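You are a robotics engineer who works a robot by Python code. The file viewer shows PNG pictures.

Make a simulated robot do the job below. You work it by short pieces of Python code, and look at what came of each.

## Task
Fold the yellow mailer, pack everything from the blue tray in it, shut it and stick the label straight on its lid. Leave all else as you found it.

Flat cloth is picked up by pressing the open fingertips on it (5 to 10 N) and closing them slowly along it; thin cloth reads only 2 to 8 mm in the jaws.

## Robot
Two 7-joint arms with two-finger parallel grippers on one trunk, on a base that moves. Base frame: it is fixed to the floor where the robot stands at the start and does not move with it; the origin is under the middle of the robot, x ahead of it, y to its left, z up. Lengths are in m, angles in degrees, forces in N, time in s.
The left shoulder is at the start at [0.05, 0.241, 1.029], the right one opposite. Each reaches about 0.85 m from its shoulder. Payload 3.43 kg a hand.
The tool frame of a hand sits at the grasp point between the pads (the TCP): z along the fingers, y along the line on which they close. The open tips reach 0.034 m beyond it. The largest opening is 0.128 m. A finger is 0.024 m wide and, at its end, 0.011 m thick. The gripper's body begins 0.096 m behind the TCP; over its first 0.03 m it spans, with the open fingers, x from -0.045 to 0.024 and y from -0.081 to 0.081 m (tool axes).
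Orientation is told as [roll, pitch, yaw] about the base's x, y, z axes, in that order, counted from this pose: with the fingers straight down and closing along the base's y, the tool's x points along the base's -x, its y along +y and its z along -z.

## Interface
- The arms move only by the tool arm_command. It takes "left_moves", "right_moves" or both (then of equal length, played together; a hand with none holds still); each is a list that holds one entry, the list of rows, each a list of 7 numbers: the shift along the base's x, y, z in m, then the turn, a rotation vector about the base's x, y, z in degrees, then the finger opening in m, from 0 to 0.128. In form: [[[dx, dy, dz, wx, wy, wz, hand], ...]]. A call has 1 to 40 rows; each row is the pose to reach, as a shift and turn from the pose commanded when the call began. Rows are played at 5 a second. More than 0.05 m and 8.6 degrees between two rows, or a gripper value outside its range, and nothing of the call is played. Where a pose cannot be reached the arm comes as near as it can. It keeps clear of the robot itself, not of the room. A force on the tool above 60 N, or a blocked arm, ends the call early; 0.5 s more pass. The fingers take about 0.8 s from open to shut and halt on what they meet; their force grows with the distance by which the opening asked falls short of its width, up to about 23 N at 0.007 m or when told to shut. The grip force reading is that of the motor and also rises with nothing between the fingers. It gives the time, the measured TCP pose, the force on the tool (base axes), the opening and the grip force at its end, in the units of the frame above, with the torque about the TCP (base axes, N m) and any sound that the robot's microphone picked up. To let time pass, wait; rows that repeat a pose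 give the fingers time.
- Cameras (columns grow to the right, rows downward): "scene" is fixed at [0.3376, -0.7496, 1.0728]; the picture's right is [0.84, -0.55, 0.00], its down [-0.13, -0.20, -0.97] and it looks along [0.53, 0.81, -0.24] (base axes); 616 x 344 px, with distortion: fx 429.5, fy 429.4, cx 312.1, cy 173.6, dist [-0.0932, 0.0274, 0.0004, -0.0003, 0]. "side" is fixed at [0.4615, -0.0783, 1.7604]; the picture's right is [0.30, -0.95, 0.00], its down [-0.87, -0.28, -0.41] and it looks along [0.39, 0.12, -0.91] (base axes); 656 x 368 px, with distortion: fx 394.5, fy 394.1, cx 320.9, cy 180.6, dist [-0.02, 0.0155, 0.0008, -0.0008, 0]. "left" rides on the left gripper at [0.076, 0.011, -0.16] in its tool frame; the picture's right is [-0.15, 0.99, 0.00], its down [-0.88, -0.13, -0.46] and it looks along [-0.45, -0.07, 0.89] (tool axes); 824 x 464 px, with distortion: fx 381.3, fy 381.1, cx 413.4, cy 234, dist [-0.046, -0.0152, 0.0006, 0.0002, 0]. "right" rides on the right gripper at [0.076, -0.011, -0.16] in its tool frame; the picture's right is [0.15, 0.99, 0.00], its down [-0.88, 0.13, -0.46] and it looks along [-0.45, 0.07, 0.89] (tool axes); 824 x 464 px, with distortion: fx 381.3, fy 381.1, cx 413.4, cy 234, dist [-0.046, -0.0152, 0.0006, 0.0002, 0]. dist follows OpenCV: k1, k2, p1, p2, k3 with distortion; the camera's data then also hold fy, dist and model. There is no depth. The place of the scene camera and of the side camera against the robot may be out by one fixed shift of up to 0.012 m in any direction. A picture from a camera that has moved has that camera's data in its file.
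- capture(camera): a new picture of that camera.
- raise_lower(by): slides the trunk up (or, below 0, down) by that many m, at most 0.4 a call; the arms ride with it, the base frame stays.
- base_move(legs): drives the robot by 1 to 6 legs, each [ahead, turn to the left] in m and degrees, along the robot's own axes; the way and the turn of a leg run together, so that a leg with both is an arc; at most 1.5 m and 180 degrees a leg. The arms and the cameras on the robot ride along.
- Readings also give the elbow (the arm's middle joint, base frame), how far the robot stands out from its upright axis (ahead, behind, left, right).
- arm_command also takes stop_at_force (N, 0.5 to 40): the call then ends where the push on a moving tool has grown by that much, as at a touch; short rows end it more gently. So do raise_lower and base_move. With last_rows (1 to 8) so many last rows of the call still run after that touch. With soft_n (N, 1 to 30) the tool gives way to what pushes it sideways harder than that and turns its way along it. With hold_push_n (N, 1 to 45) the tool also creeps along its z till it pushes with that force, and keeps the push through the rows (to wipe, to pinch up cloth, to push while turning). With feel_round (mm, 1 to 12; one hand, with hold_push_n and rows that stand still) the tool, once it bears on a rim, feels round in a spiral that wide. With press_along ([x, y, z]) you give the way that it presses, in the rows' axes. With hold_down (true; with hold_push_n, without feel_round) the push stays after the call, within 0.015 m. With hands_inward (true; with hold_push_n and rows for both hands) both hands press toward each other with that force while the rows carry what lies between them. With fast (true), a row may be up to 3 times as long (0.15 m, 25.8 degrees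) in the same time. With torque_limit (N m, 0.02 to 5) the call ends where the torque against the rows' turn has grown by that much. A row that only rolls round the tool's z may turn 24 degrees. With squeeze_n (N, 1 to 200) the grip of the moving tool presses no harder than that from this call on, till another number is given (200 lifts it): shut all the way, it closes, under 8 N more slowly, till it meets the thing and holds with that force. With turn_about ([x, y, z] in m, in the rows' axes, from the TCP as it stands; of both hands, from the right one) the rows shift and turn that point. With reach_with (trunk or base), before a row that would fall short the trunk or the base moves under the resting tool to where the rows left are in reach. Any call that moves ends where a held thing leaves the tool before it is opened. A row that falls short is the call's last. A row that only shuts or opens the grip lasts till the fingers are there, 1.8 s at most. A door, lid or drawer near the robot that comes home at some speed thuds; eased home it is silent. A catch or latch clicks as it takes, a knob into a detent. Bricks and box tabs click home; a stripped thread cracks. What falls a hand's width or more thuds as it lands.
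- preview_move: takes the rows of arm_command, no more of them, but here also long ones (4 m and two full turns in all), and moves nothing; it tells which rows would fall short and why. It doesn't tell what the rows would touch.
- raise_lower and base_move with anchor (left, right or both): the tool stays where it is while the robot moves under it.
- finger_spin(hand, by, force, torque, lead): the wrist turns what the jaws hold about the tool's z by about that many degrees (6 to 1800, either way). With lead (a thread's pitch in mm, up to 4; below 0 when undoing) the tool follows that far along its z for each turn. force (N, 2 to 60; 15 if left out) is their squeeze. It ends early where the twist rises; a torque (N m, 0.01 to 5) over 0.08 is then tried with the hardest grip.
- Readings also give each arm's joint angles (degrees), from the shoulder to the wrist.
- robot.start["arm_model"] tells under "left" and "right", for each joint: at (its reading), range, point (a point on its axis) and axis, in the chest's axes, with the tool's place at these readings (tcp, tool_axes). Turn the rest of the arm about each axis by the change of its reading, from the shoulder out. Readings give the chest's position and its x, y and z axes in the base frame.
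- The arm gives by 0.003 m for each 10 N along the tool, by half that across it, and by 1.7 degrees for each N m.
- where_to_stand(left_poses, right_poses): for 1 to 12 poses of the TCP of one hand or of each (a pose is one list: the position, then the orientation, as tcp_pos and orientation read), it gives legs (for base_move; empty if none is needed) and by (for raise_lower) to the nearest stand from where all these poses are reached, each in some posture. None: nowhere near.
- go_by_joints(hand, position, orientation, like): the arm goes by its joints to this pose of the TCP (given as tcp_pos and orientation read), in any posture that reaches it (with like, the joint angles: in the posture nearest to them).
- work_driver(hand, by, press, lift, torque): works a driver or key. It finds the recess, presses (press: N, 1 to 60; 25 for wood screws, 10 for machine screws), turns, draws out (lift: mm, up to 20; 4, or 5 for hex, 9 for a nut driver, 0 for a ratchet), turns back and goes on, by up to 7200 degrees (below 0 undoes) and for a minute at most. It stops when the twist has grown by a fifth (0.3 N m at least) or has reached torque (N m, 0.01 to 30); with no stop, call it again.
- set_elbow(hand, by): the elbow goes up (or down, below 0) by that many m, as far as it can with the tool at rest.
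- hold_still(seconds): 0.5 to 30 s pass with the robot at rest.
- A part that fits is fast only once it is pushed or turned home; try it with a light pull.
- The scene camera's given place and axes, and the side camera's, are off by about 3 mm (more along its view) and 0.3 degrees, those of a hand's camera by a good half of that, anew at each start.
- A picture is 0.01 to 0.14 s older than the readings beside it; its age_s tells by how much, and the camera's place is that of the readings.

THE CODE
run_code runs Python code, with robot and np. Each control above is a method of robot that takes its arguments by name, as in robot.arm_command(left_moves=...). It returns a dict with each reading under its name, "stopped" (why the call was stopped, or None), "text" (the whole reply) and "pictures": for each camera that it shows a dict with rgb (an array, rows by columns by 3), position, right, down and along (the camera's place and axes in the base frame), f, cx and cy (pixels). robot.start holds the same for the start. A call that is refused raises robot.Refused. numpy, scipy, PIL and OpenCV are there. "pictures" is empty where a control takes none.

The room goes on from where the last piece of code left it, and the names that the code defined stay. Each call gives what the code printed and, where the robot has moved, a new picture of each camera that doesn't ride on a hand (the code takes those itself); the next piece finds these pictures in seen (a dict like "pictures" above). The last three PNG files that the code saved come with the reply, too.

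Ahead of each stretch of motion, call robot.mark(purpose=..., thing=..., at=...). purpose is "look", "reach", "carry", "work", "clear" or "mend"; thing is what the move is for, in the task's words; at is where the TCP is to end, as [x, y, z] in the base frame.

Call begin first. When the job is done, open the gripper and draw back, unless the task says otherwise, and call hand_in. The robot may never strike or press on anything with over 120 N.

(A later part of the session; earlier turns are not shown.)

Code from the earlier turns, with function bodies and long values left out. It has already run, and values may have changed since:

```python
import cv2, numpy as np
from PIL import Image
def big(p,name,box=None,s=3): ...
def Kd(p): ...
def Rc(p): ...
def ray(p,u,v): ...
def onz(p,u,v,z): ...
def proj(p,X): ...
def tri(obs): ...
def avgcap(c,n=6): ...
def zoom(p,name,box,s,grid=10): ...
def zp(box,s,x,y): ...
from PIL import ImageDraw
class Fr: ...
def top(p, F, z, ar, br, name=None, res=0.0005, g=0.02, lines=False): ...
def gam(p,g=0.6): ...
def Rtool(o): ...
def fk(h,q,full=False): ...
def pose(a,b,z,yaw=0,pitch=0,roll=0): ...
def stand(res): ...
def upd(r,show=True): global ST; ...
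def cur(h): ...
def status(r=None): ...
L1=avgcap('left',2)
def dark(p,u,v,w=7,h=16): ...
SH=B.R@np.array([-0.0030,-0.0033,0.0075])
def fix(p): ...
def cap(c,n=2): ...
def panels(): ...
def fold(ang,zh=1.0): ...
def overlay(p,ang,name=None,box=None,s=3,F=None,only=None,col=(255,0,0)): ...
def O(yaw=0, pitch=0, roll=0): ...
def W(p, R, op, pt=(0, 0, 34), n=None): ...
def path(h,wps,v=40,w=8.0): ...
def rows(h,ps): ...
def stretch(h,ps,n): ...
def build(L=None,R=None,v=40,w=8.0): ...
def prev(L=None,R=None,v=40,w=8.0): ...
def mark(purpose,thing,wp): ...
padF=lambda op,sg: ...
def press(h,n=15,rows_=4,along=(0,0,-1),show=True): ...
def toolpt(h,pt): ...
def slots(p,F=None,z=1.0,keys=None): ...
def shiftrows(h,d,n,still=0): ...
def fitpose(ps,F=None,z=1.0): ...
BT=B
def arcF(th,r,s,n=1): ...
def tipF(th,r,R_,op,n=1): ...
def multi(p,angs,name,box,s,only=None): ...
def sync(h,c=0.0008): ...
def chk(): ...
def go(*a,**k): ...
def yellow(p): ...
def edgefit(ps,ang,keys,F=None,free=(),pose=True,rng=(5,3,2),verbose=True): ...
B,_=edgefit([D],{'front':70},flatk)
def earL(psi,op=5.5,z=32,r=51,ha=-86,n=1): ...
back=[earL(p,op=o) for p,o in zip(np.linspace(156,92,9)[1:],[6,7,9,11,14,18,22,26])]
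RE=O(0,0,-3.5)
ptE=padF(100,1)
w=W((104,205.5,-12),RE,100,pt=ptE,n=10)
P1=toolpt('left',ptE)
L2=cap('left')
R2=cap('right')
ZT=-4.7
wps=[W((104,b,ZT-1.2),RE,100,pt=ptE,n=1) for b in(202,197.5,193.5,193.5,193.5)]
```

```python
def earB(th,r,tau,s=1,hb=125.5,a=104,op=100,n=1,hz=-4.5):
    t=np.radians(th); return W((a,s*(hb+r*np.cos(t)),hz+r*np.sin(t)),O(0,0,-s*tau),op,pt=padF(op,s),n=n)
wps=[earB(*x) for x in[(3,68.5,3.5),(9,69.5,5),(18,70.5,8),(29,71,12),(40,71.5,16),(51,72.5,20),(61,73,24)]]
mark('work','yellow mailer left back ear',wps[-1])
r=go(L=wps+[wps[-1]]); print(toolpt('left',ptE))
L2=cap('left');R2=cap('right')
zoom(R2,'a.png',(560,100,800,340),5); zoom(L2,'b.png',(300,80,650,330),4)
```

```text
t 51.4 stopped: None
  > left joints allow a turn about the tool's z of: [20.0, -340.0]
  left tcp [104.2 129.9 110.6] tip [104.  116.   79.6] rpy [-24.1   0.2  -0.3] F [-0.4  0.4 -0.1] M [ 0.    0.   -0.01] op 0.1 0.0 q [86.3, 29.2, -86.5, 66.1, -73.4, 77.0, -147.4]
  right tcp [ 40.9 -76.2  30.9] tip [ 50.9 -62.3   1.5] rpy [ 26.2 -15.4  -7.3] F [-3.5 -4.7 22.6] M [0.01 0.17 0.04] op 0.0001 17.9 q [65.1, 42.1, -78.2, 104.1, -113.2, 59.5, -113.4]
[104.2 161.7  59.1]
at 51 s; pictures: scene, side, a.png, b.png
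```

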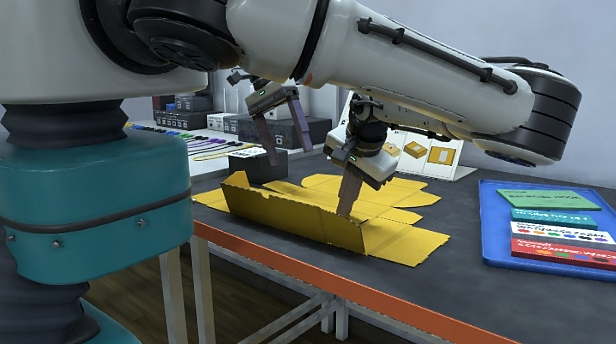

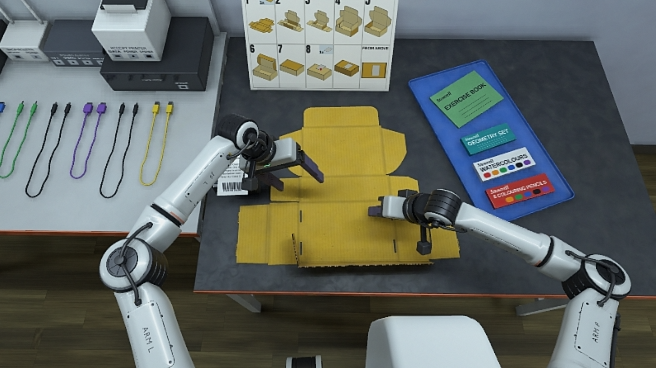

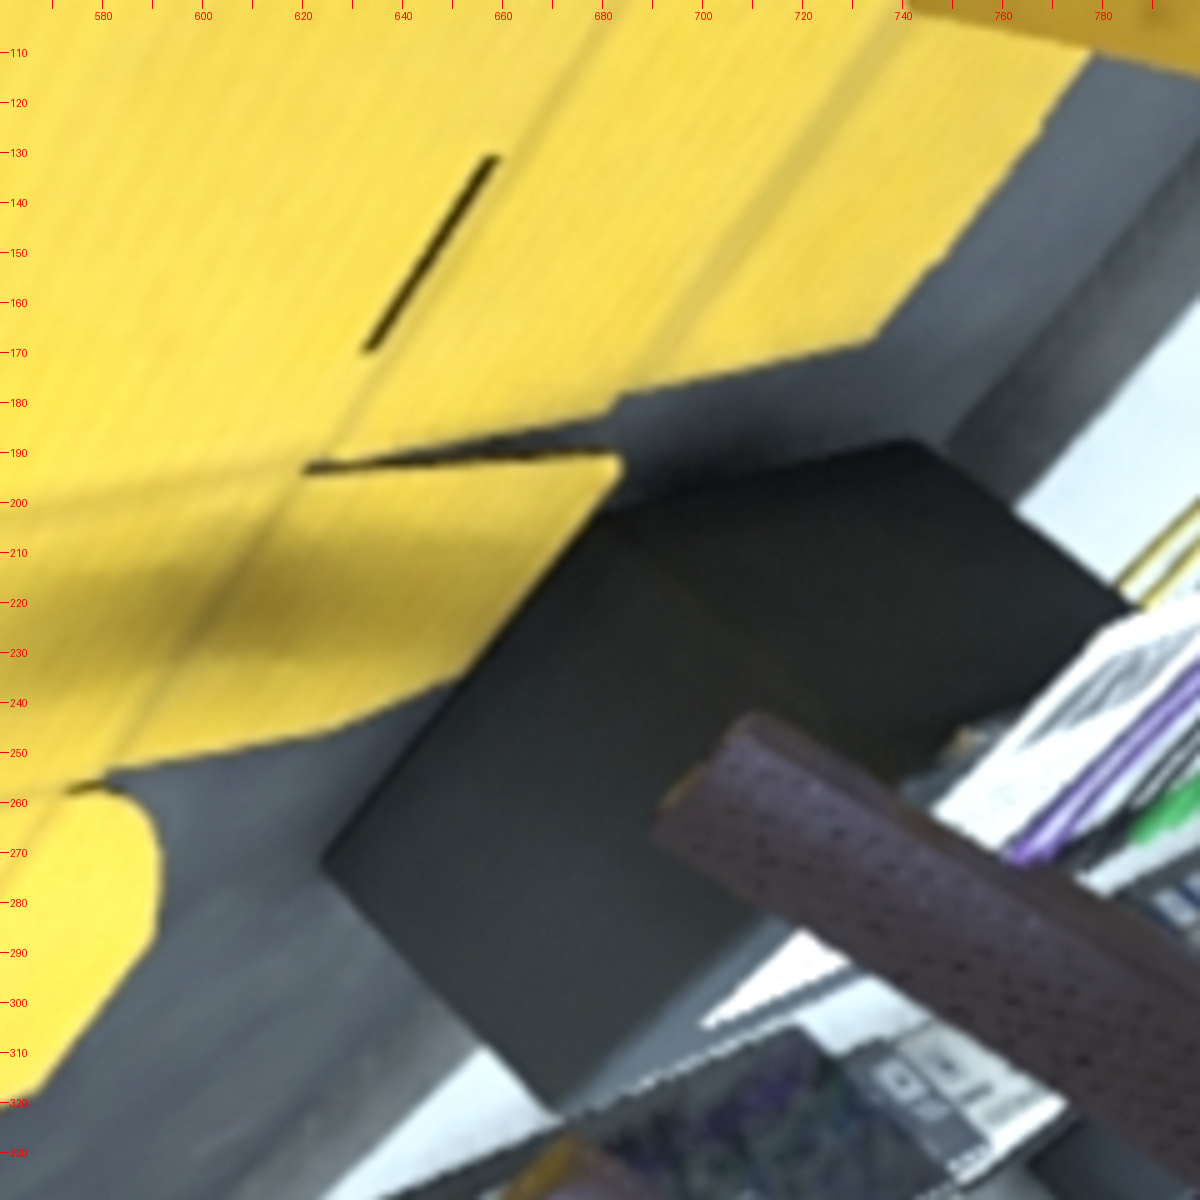

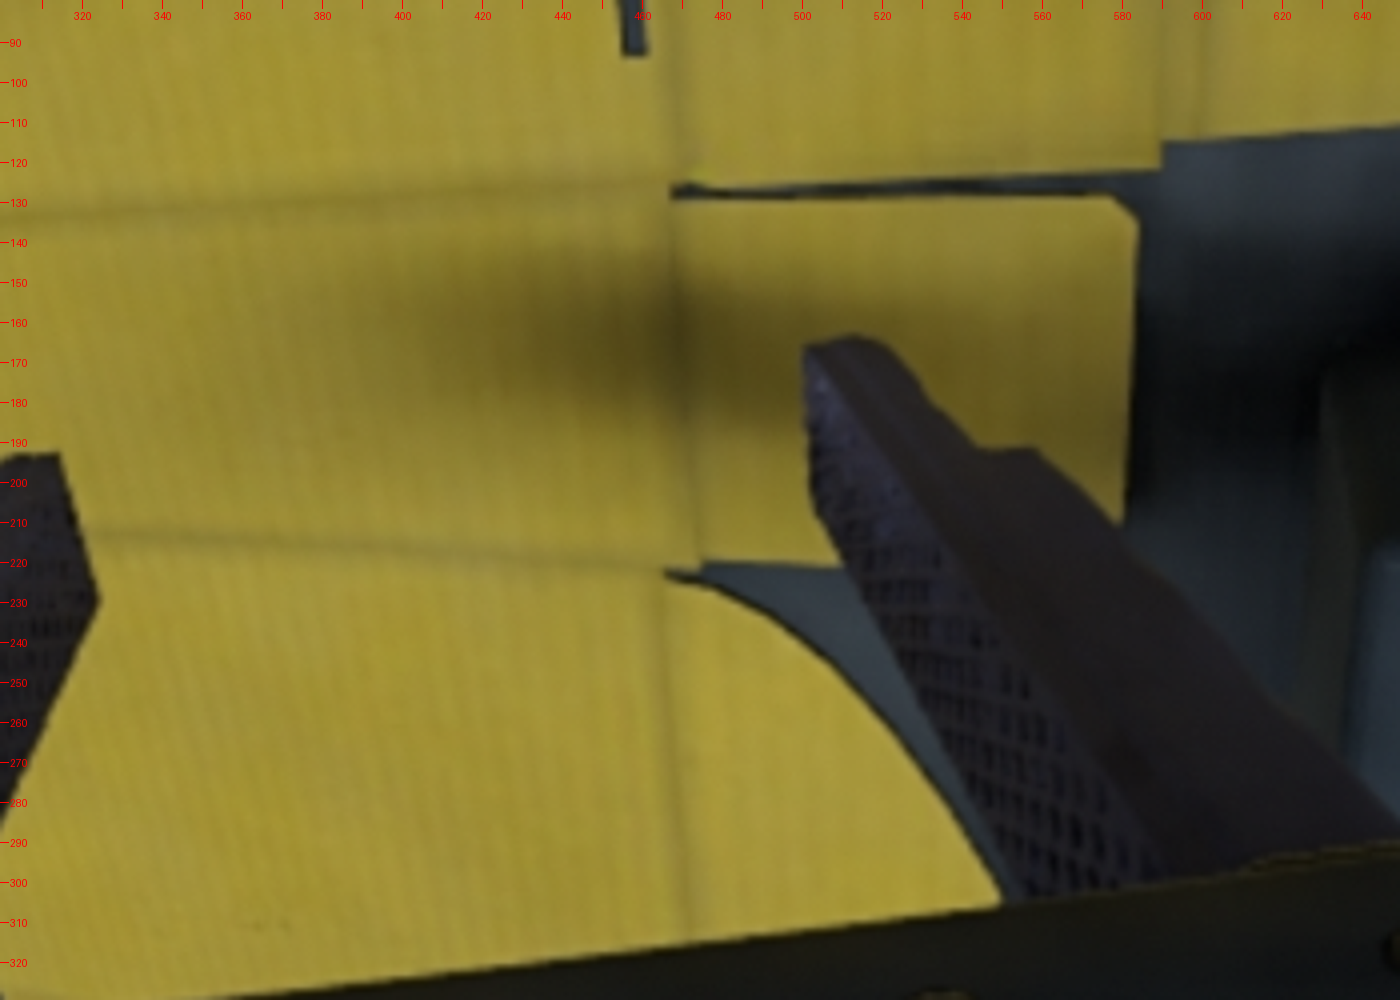

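```python
def fingerview(p,h,Tp,Rt,x=0.012):
    ys=np.arange(0.09,-0.09,-0.00015); zs=np.arange(0.045,-0.03,-0.00015)
    Z,Y=np.meshgrid(zs,ys,indexing='ij')
    X=Tp+np.stack([np.full_like(Y,x),Y,Z],-1).reshape(-1,3)@Rt.T
    uv=proj(p,X).reshape(len(zs),len(ys),2).astype(np.float32)
    im=Image.fromarray(cv2.remap(gam(p,0.5)['rgb'],uv[...,0],uv[...,1],cv2.INTER_CUBIC)); d=ImageDraw.Draw(im)
    for z in np.arange(-0.02,0.045,0.01):
        y=(0.045-z)/0.00015; d.text((2,y-5),'%d'%round(z*1000),fill=(255,0,0))
        for yy in np.arange(-0.08,0.09,0.01):
            x_=(0.09-yy)/0.00015; d.ellipse([x_-1,y-1,x_+1,y+1],fill=(255,0,0)); d.text((x_-8,2),'%d'%round(yy*1000),fill=(255,0,0))
    return np.array(im)
a=fingerview(L2,'left',*cur('left')); b=fingerview(R2,'right',*cur('right'))
Image.fromarray(np.vstack([a,b])).save('a.png')
for h,p in(('left',L2),('right',R2)):
    T,R=cur(h); print((p['position']-T)@R, np.array(p['along'])@R)
_,an=edgefit([R2],{'ebL':8,'front':70,'efL':80},['ebL','duL','inL','outL'],free=['ebL'])
```

```text
[ 0.07531148  0.01089289 -0.16167874] [-0.44997522 -0.06714261  0.8904689 ]
[ 0.07452629 -0.01196334 -0.15904782] [-0.45076262  0.06814393  0.89002371]
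edgefit [-5.2  0.9 -0.9  6.8] n [66] med 0.21 | in BT [-7.1  1.6  0. ] -2.22
at 51 s; pictures: a.png
```

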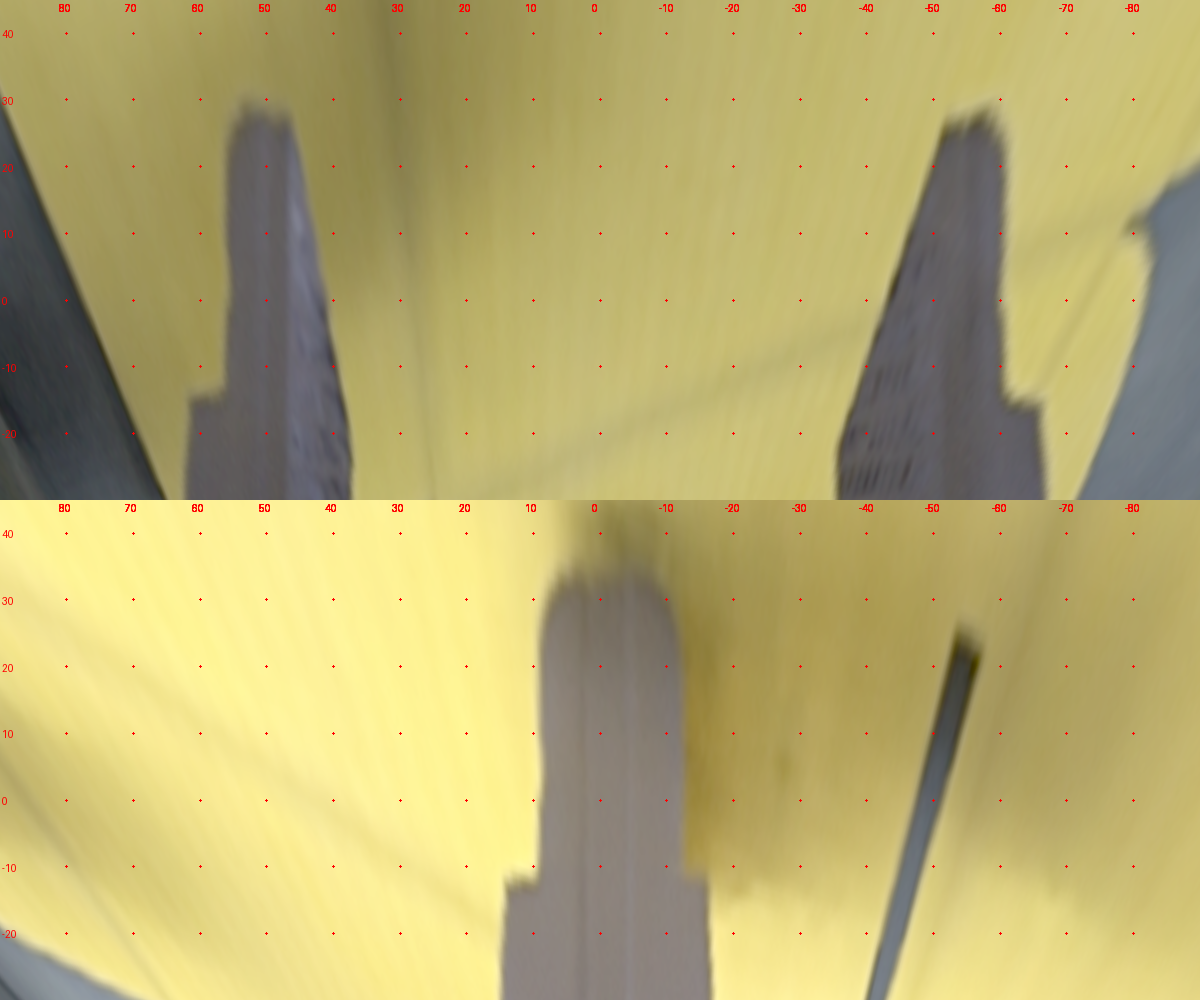

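```python
SH=SH+B.R@np.array([-0.0004,0.0019,-0.0027])
B=Fr(B.w([-0.0004,0.0019,-0.0047]),B.yaw); BT=Fr(BT.o+[0,0,-0.0047],BT.yaw)
_fold=fold
def fold(ang,zh=2.5): return _fold(ang,zh)
CC={'left':np.array([0.0017,0.0025,0]),'right':np.array([0,0.0005,0])}
def cap(c,n=2):
    p=avgcap(c,n)
    if c in('scene','side'): return fix(p)
    p['position']=np.array(p['position'])+cur(c)[1]@CC[c]; return p
L2=cap('left'); D=cap('side')
edgefit([L2],{'ebL':7},['ebL','duL','inL','outL'],free=['ebL'])
edgefit([D],{},['tuck','duR','ebR','inR','inL','outL','outR'])
def earC(th,r,tau,res,s=1,hb=122.5,a=104,op=100,n=1,hz=1.0):
    # the point 'res' mm up the pad rides on the circle r about the ear's crease
    t=np.radians(th); return W((a,s*(hb+r*np.cos(t)),hz+r*np.sin(t)),O(0,0,-s*tau),op,pt=(0,s*op/2,34-res),n=n)
def earD(th,r,tau,s=1,hb=122.5,a=104,op=100,n=1,hz=1.5):
    t=np.radians(th); return W((a,s*(hb+r*np.cos(t)+1.5*np.sin(t)),hz+r*np.sin(t)-1.5*np.cos(t)),O(0,0,-s*tau),op,pt=padF(op,s),n=n)
app=[W((104,200,42),O(0,0,-14),100,pt=ptE,n=2),W((104,205,14),O(0,0,-10),100,pt=ptE,n=1),W((104,203,2.2),O(0,0,-10),100,pt=ptE,n=1)]
wps=app+[earC(6,76,10,7),earC(10,73,10,7),earC(18,72.5,12,7),earC(29,72.5,16,7),earC(41,73,21,7),earC(53,74,25,9),earD(64,60,25),earD(76,56,20)]
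prev(L=wps)
mark('work','yellow mailer left back ear',wps[-1])
r=go(L=wps); print(toolpt('left',ptE))
L2=cap('left');R2=cap('right')
zoom(R2,'a.png',(560,100,800,340),5); zoom(L2,'b.png',(300,80,650,330),4)
```

```text
edgefit [ 0.6  3.1 -0.5 11.5] n [36] med 0.19 | in BT [-1.5  5.5  0. ] -1.85
edgefit [-0.  -0.4 -0. ] n [146] med 0.29 | in BT [-2.3  2.1  0. ] -1.33
12 rows: every row is in reach
t 54.3 stopped: None
  > left joints allow a turn about the tool's z of: [30.0, -330.0]
  left tcp [105.3 109.4 119.6] tip [105.6  99.3  87.2] rpy [-17.4  -0.3   0.4] F [-3.9 11.  30.4] M [1.62 0.33 0.07] op 0.1005 0.8 q [90.0, 23.7, -90.5, 64.3, -76.1, 78.8, -142.0]
  right tcp [ 41.1 -78.1  35.7] tip [ 51.3 -64.2   6.4] rpy [ 26.3 -16.   -7.3] F [-1.4 -4.4 20.2] M [-0.04  0.07  0.05] op 0.0001 17.8 q [65.1, 42.1, -78.2, 104.1, -113.4, 59.4, -113.3]
[105.3 147.   72.2]
at 54 s; pictures: scene, side, a.png, b.png
```

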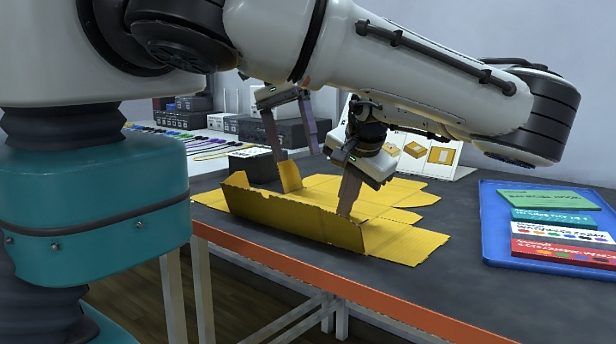

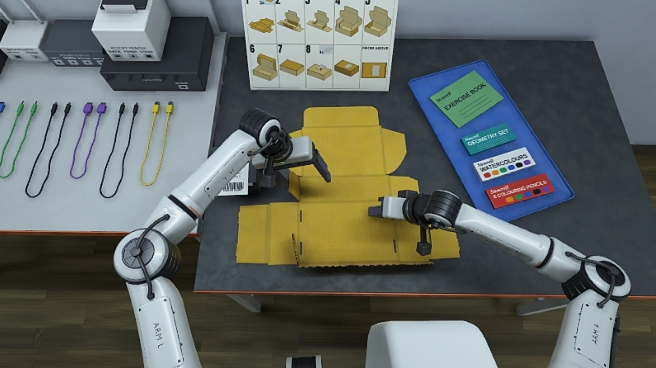

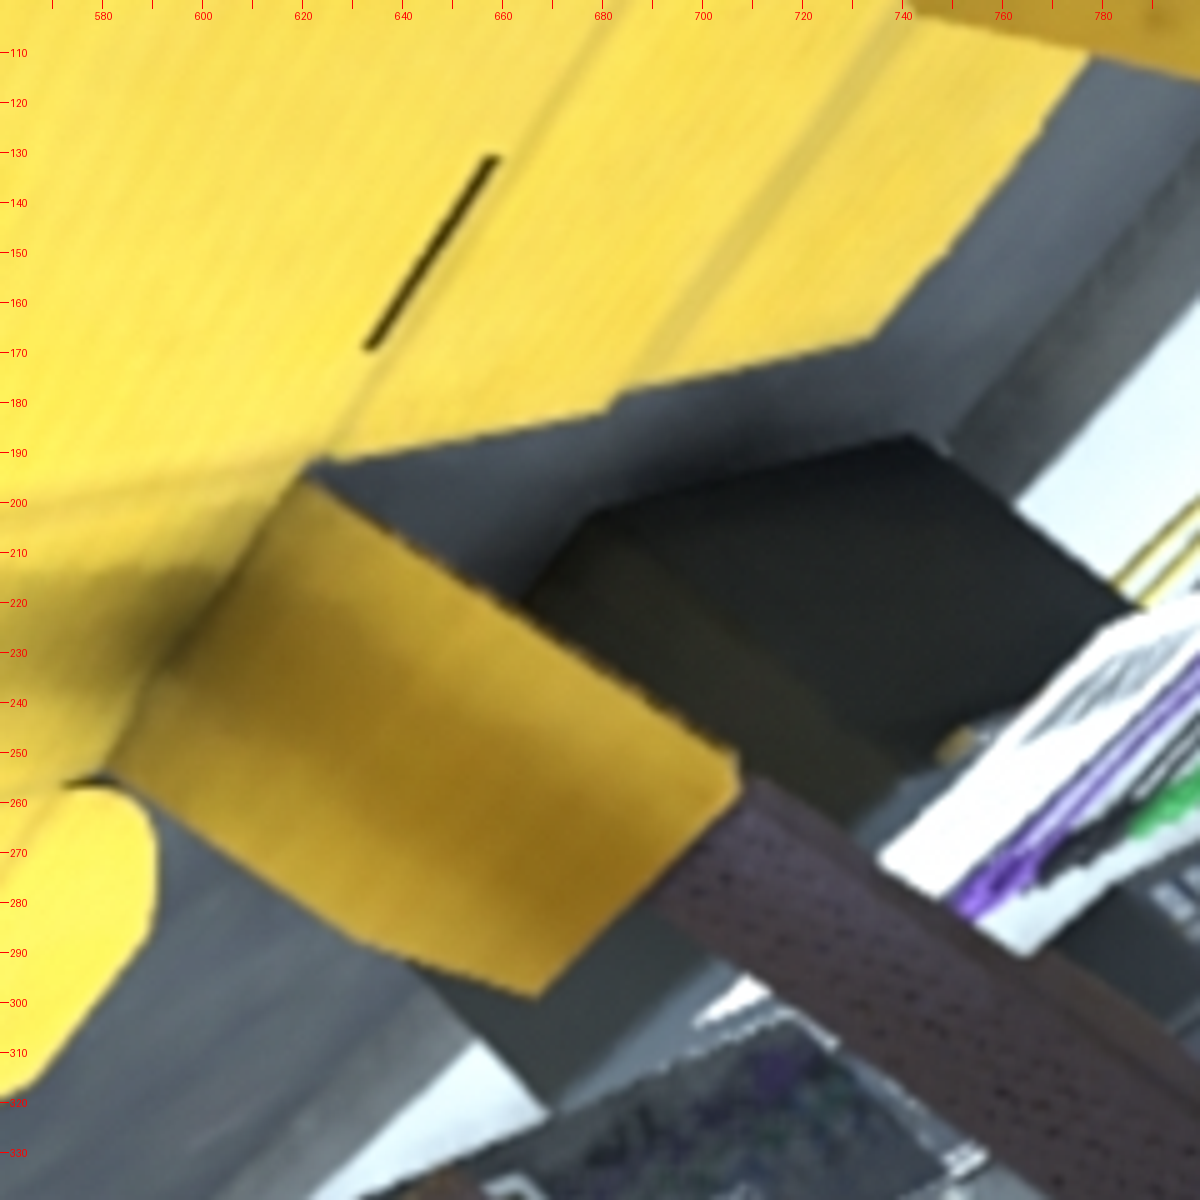

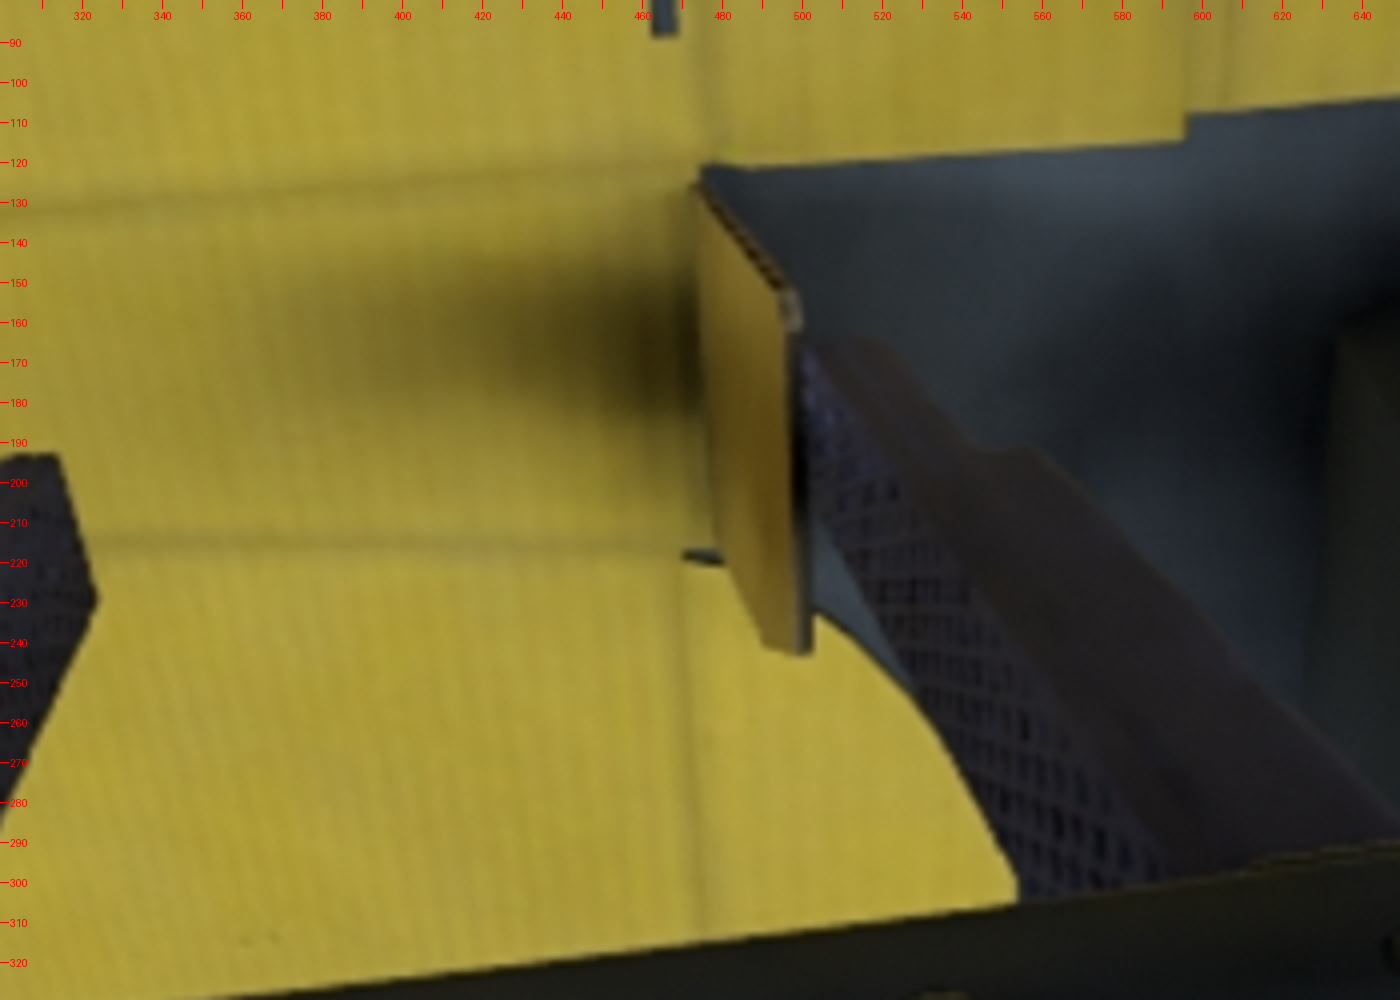

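```python
wps=[earD(70,74,20),earD(58,80,18),earD(42,86,14,n=1),W((104,203,26),O(0,0,-12),100,pt=ptE,n=1),W((104,196,14),O(0,0,-12),100,pt=ptE,n=1)]
mark('mend','yellow mailer left back ear',wps[-1])
r=go(L=wps); print(toolpt('left',ptE))
L2=cap('left');R2=cap('right')
multi(R2,[{'ebL':20},{'ebL':30},{'ebL':40}],'a.png',(560,100,800,340),5,['ebL']); zoom(L2,'b.png',(300,80,650,330),4)
```

```text
t 55.7 stopped: None
  > left joints allow a turn about the tool's z of: [20.0, -320.0]
  left tcp [102.3 153.2  56.7] tip [102.4 146.1  23.5] rpy [-12.1  -0.1  -0.1] F [-0.3  0.4  0.5] M [0.02 0.03 0.  ] op 0.1 0.1 q [85.7, 26.5, -93.7, 65.1, -81.1, 76.2, -144.8]
  right tcp [ 41.4 -78.1  35.6] tip [ 51.3 -64.3   6.1] rpy [ 26.1 -15.2  -7.3] F [-4.4 -4.  21.2] M [-0.    0.2   0.01] op 0.0001 17.7 q [65.3, 42.1, -78.0, 104.1, -112.8, 59.8, -113.4]
[102.5 195.   13. ]
at 56 s; pictures: scene, side, a.png, b.png
```

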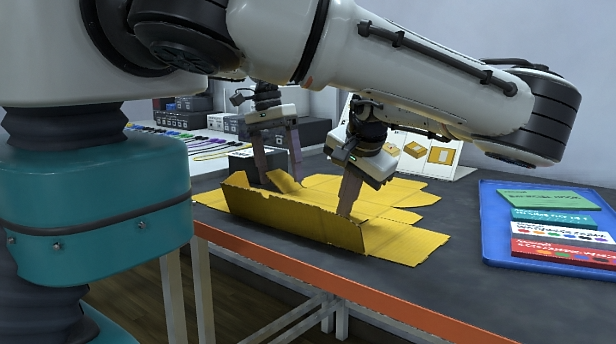

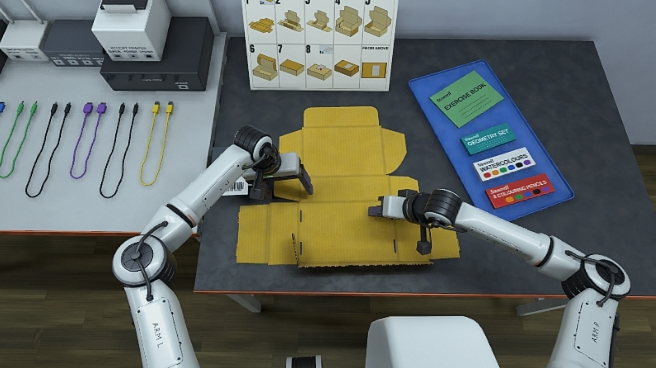

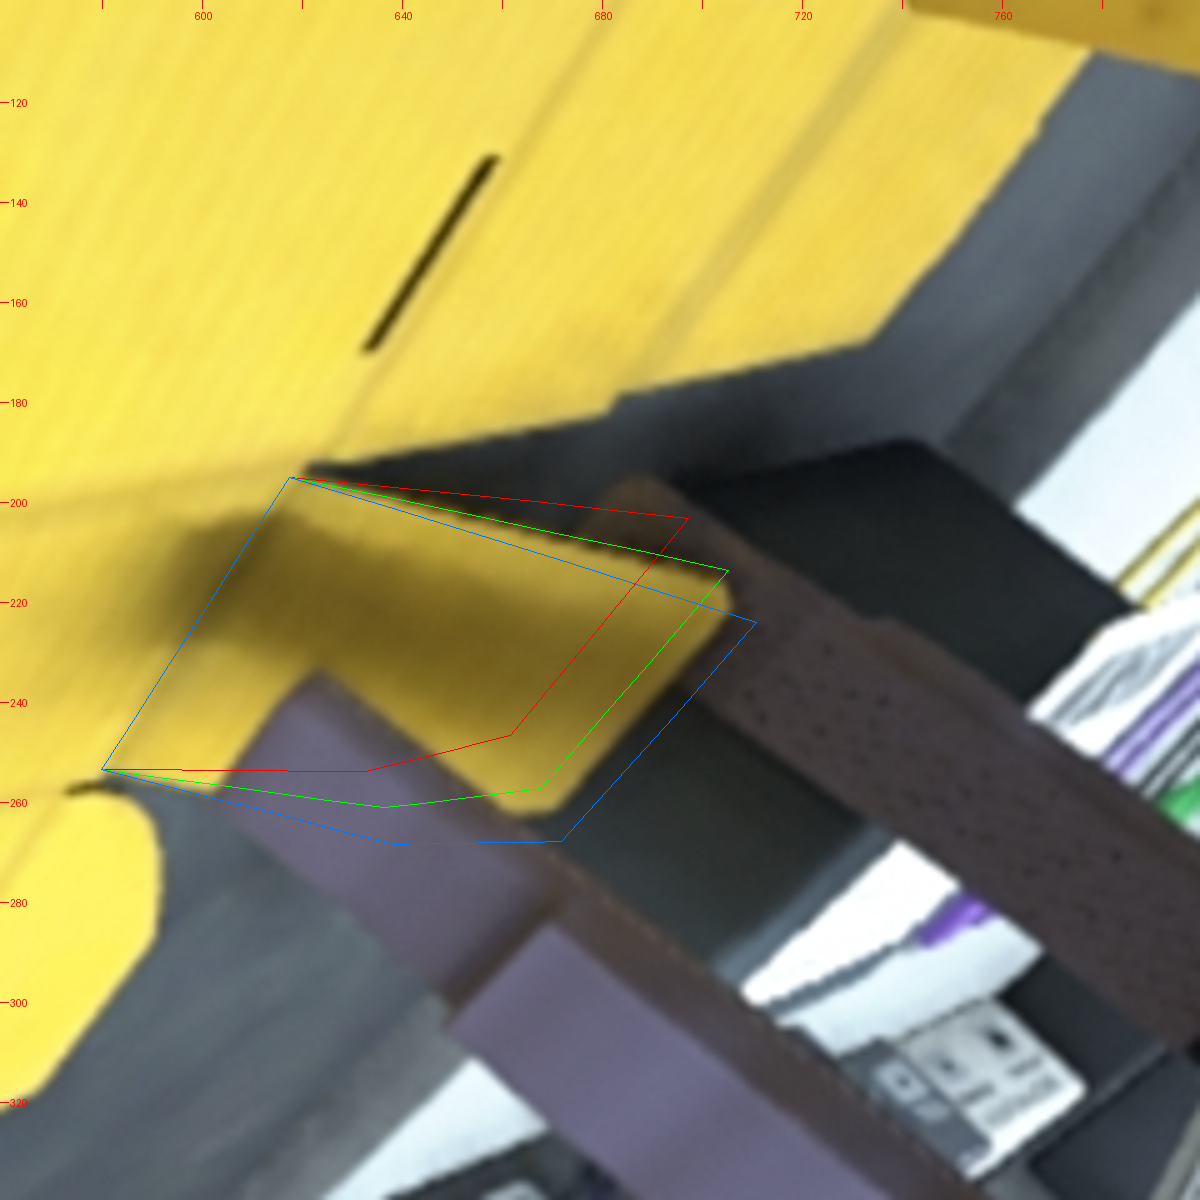

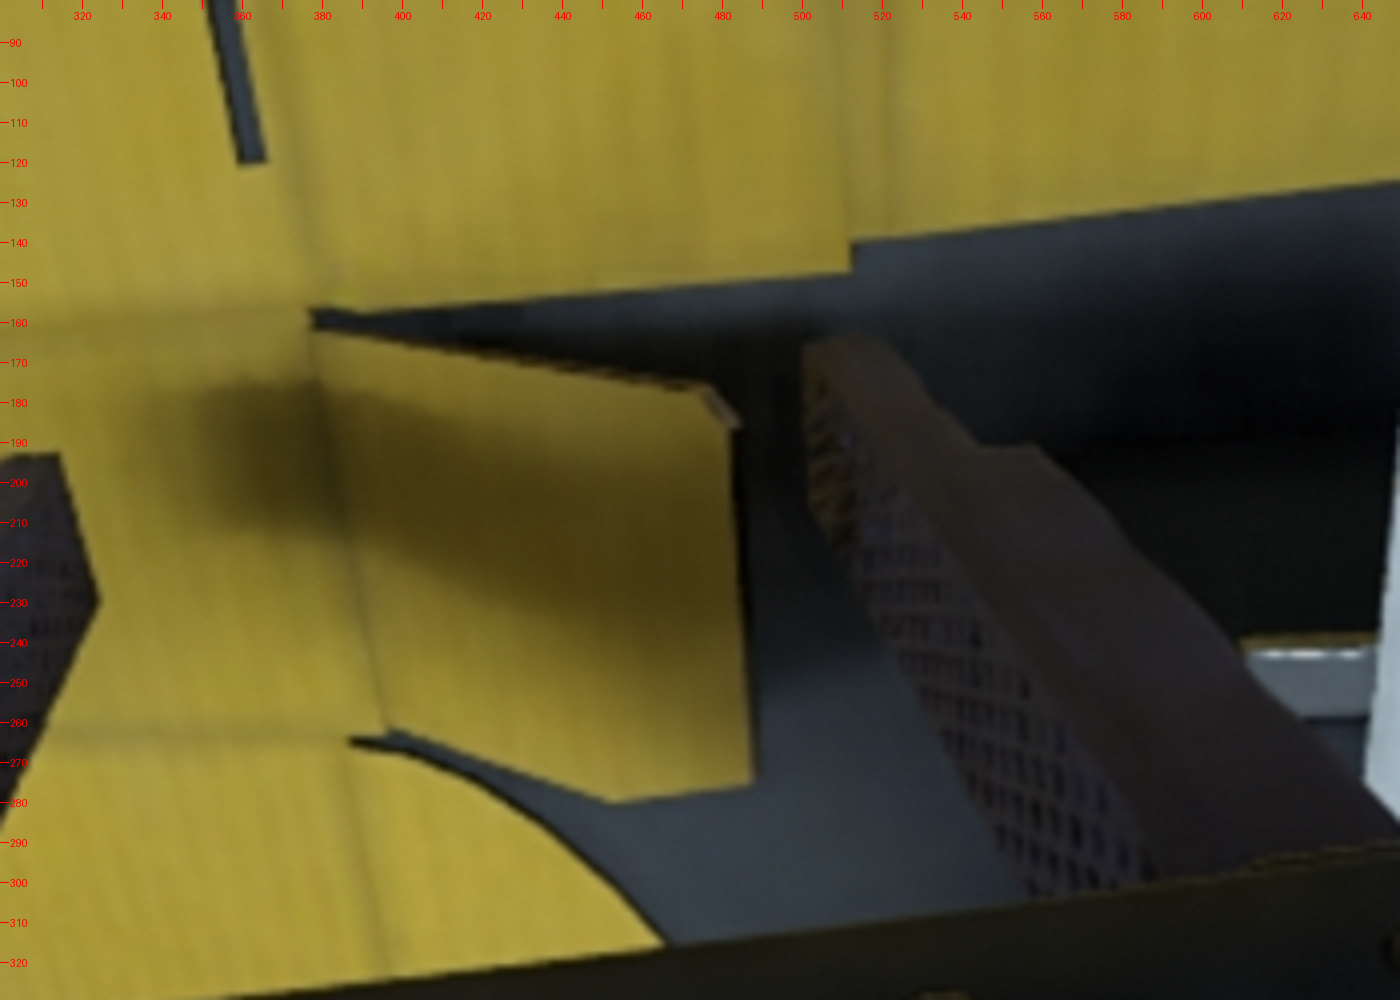

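```python
wps=[earC(34,76,13,27,op=90),earC(46,76,15,27,op=80),earC(60,76.5,16,27,op=70),earD(76,50,14,op=60),earD(94,50,9,op=52),earD(112,51,4,op=46),earD(130,52,0,op=44),earD(148,53,0,op=44),earD(164,54,0,op=44)]
mark('work','yellow mailer left back ear',wps[-1])
r=go(L=wps); print(toolpt('left',padF(44,1)))
L2=cap('left');R2=cap('right')
multi(R2,[{'ebL':140},{'ebL':150},{'ebL':160}],'a.png',(480,100,800,340),4,['ebL']); zoom(L2,'b.png',(300,80,650,330),4)
```

```text
t 58.3 stopped: None
  > left joints allow a turn about the tool's z of: [30.0, -310.0]
  left tcp [104.5  50.5  50.4] tip [104.3  50.4  16.4] rpy [-0.2  0.2  0.1] F [-0.  -0.1  1.2] M [0.01 0.02 0.01] op 0.044 0.3 q [87.5, 3.8, -98.6, 51.0, -86.1, 81.8, -134.6]
  right tcp [ 41.4 -78.   35.6] tip [ 51.3 -64.2   6.1] rpy [ 26.1 -15.2  -7.2] F [-4.1 -3.6 23.2] M [0.04 0.17 0.07] op 0.0001 17.9 q [65.3, 42.1, -78.0, 104.1, -112.8, 59.8, -113.5]
[104.3  72.4  16.3]
at 58 s; pictures: scene, side, a.png, b.png
```

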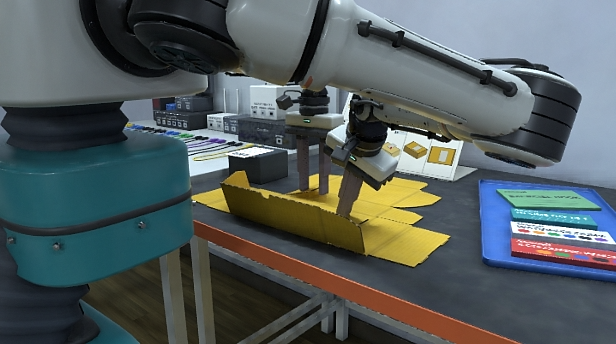

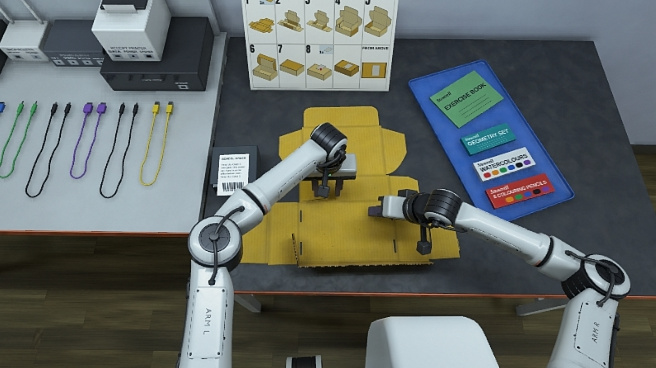

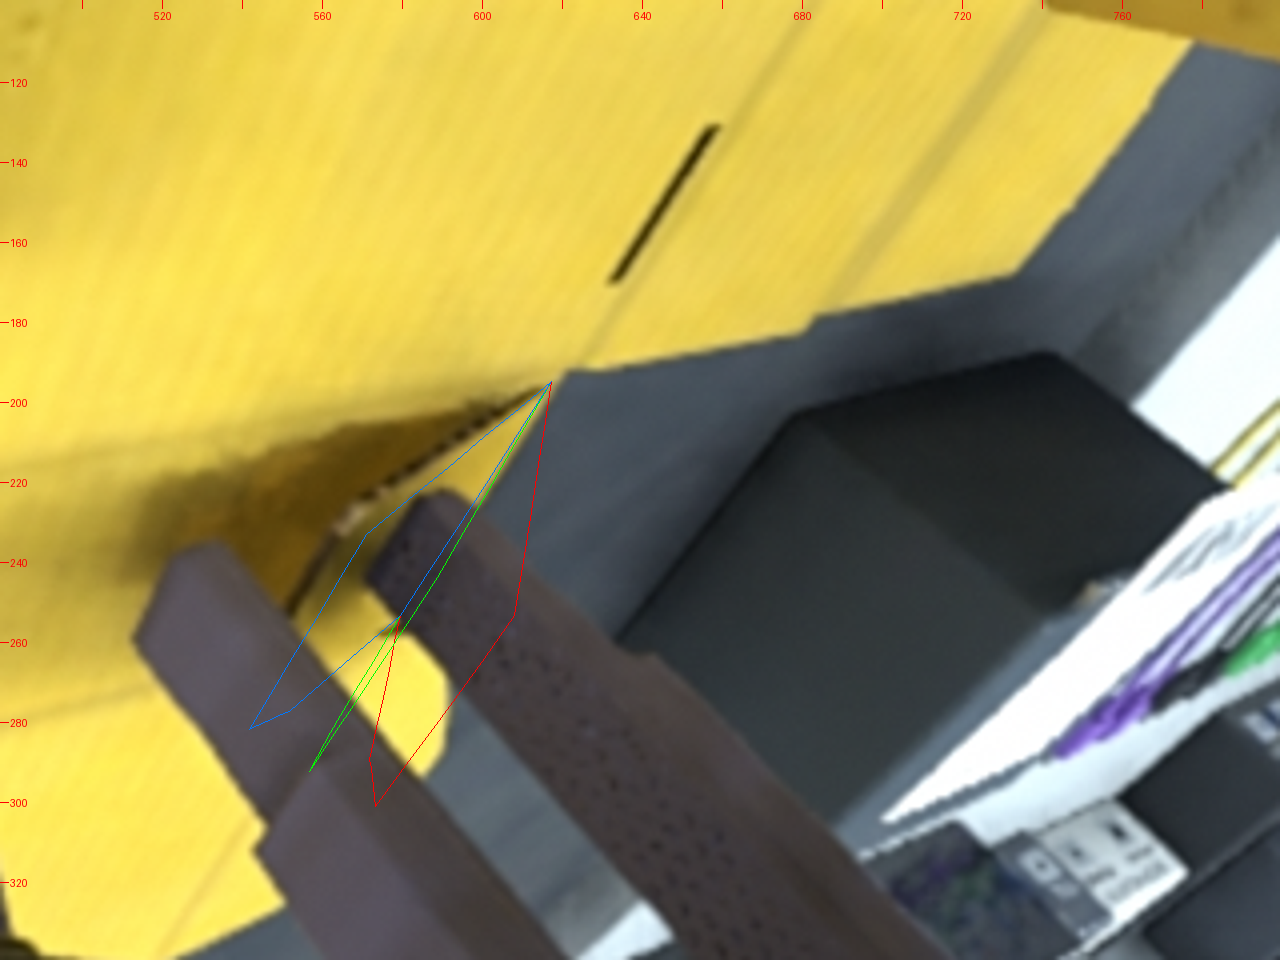

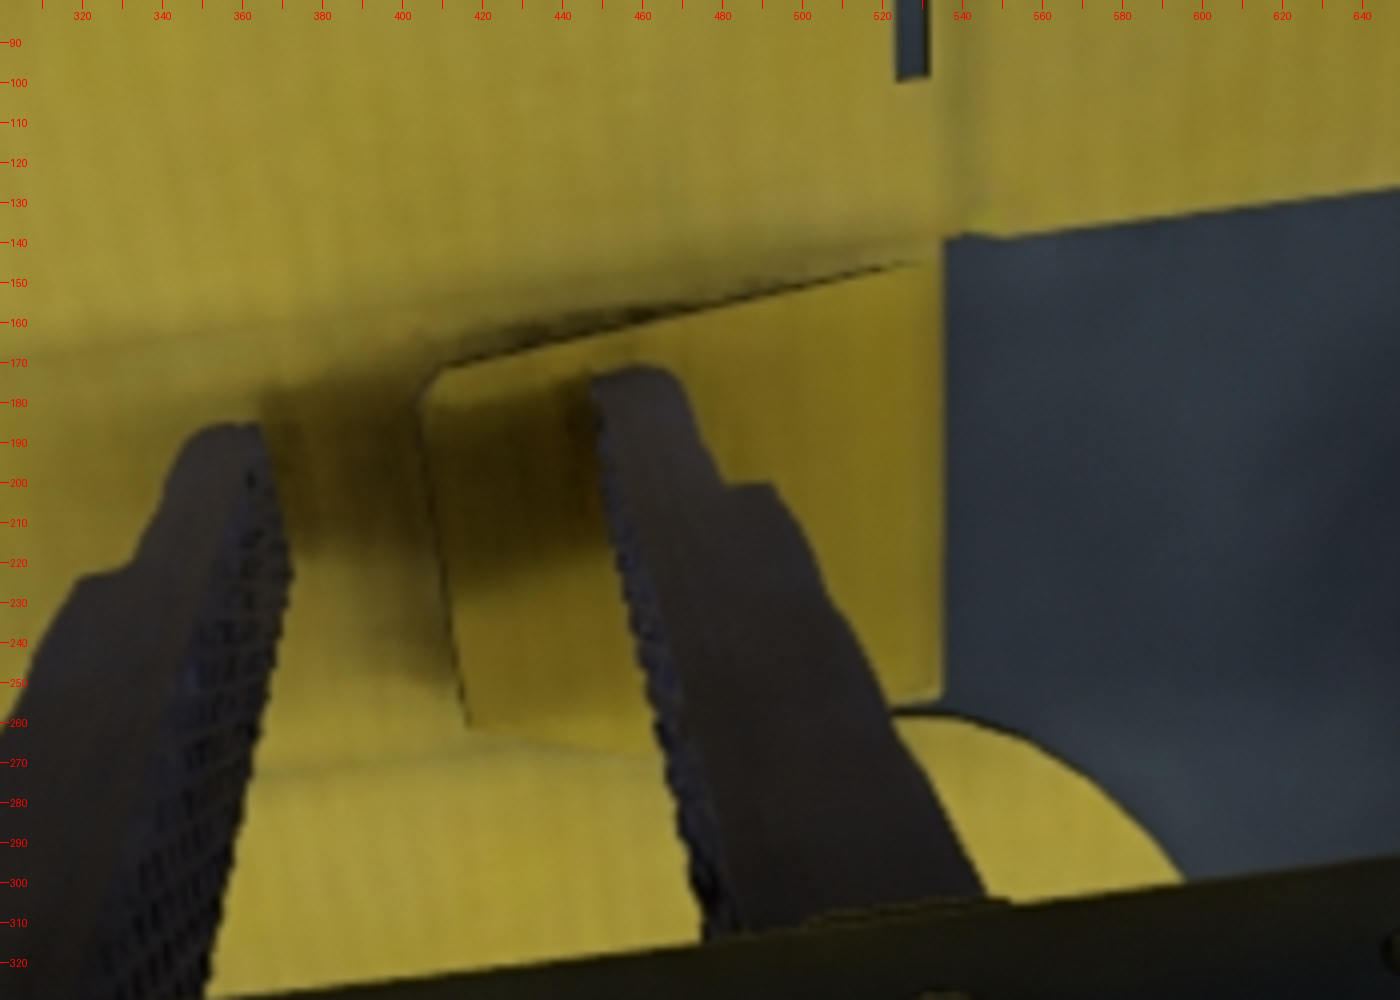

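```python
wps=[earD(140,53,0,op=44),earD(112,52,0,op=44),earD(82,54,0,op=44),W((62,150,56),O(0,0,-1),50,pt=padF(50,1),n=1),W((40,220,52),O(0,0,-3.5),70,pt=padF(70,1),n=2),W((2,287,25),RE,100,pt=ptE,n=2),W((0,287,4),RE,100,pt=ptE,n=1)]
mark('reach','yellow mailer left side wall',wps[-1])
r=go(L=wps); print(toolpt('left',ptE))
L2=cap('left');R2=cap('right');D=cap('side')
multi(R2,[{'ebL':80},{'ebL':90}],'a.png',(480,100,800,340),4,['ebL']); overlay(L2,{'ebL':85,'front':70,'efL':80},'b.png',(200,0,700,350),3)
L1c=dict(L1); L1c['position']=L1['position']+Rtool([0,0,20.8])@CC['left']
zoom(L1,'c.png',(440,215,560,320),10)
```

```text
t 60.5 stopped: None
  > left joints allow a turn about the tool's z of: [40.0, -300.0]
  left tcp [ -0.5 240.9  39.5] tip [ -0.7 238.8   5.6] rpy [-3.5  0.3 -0.2] F [ 1.  -0.9 -0.5] M [ 0.01 -0.03  0.04] op 0.0998 0.0 q [89.1, 47.8, -101.2, 97.1, -89.3, 75.9, -132.8]
  right tcp [ 41.4 -78.   35.6] tip [ 51.3 -64.2   6.1] rpy [ 26.1 -15.2  -7.2] F [-5.1 -2.7 22.4] M [0.03 0.14 0.03] op 0.0001 17.7 q [65.5, 42.2, -78.0, 104.2, -112.6, 60.0, -113.5]
[ -0.5 288.7   2.5]
at 60 s; pictures: scene, side, a.png, b.png, c.png
```

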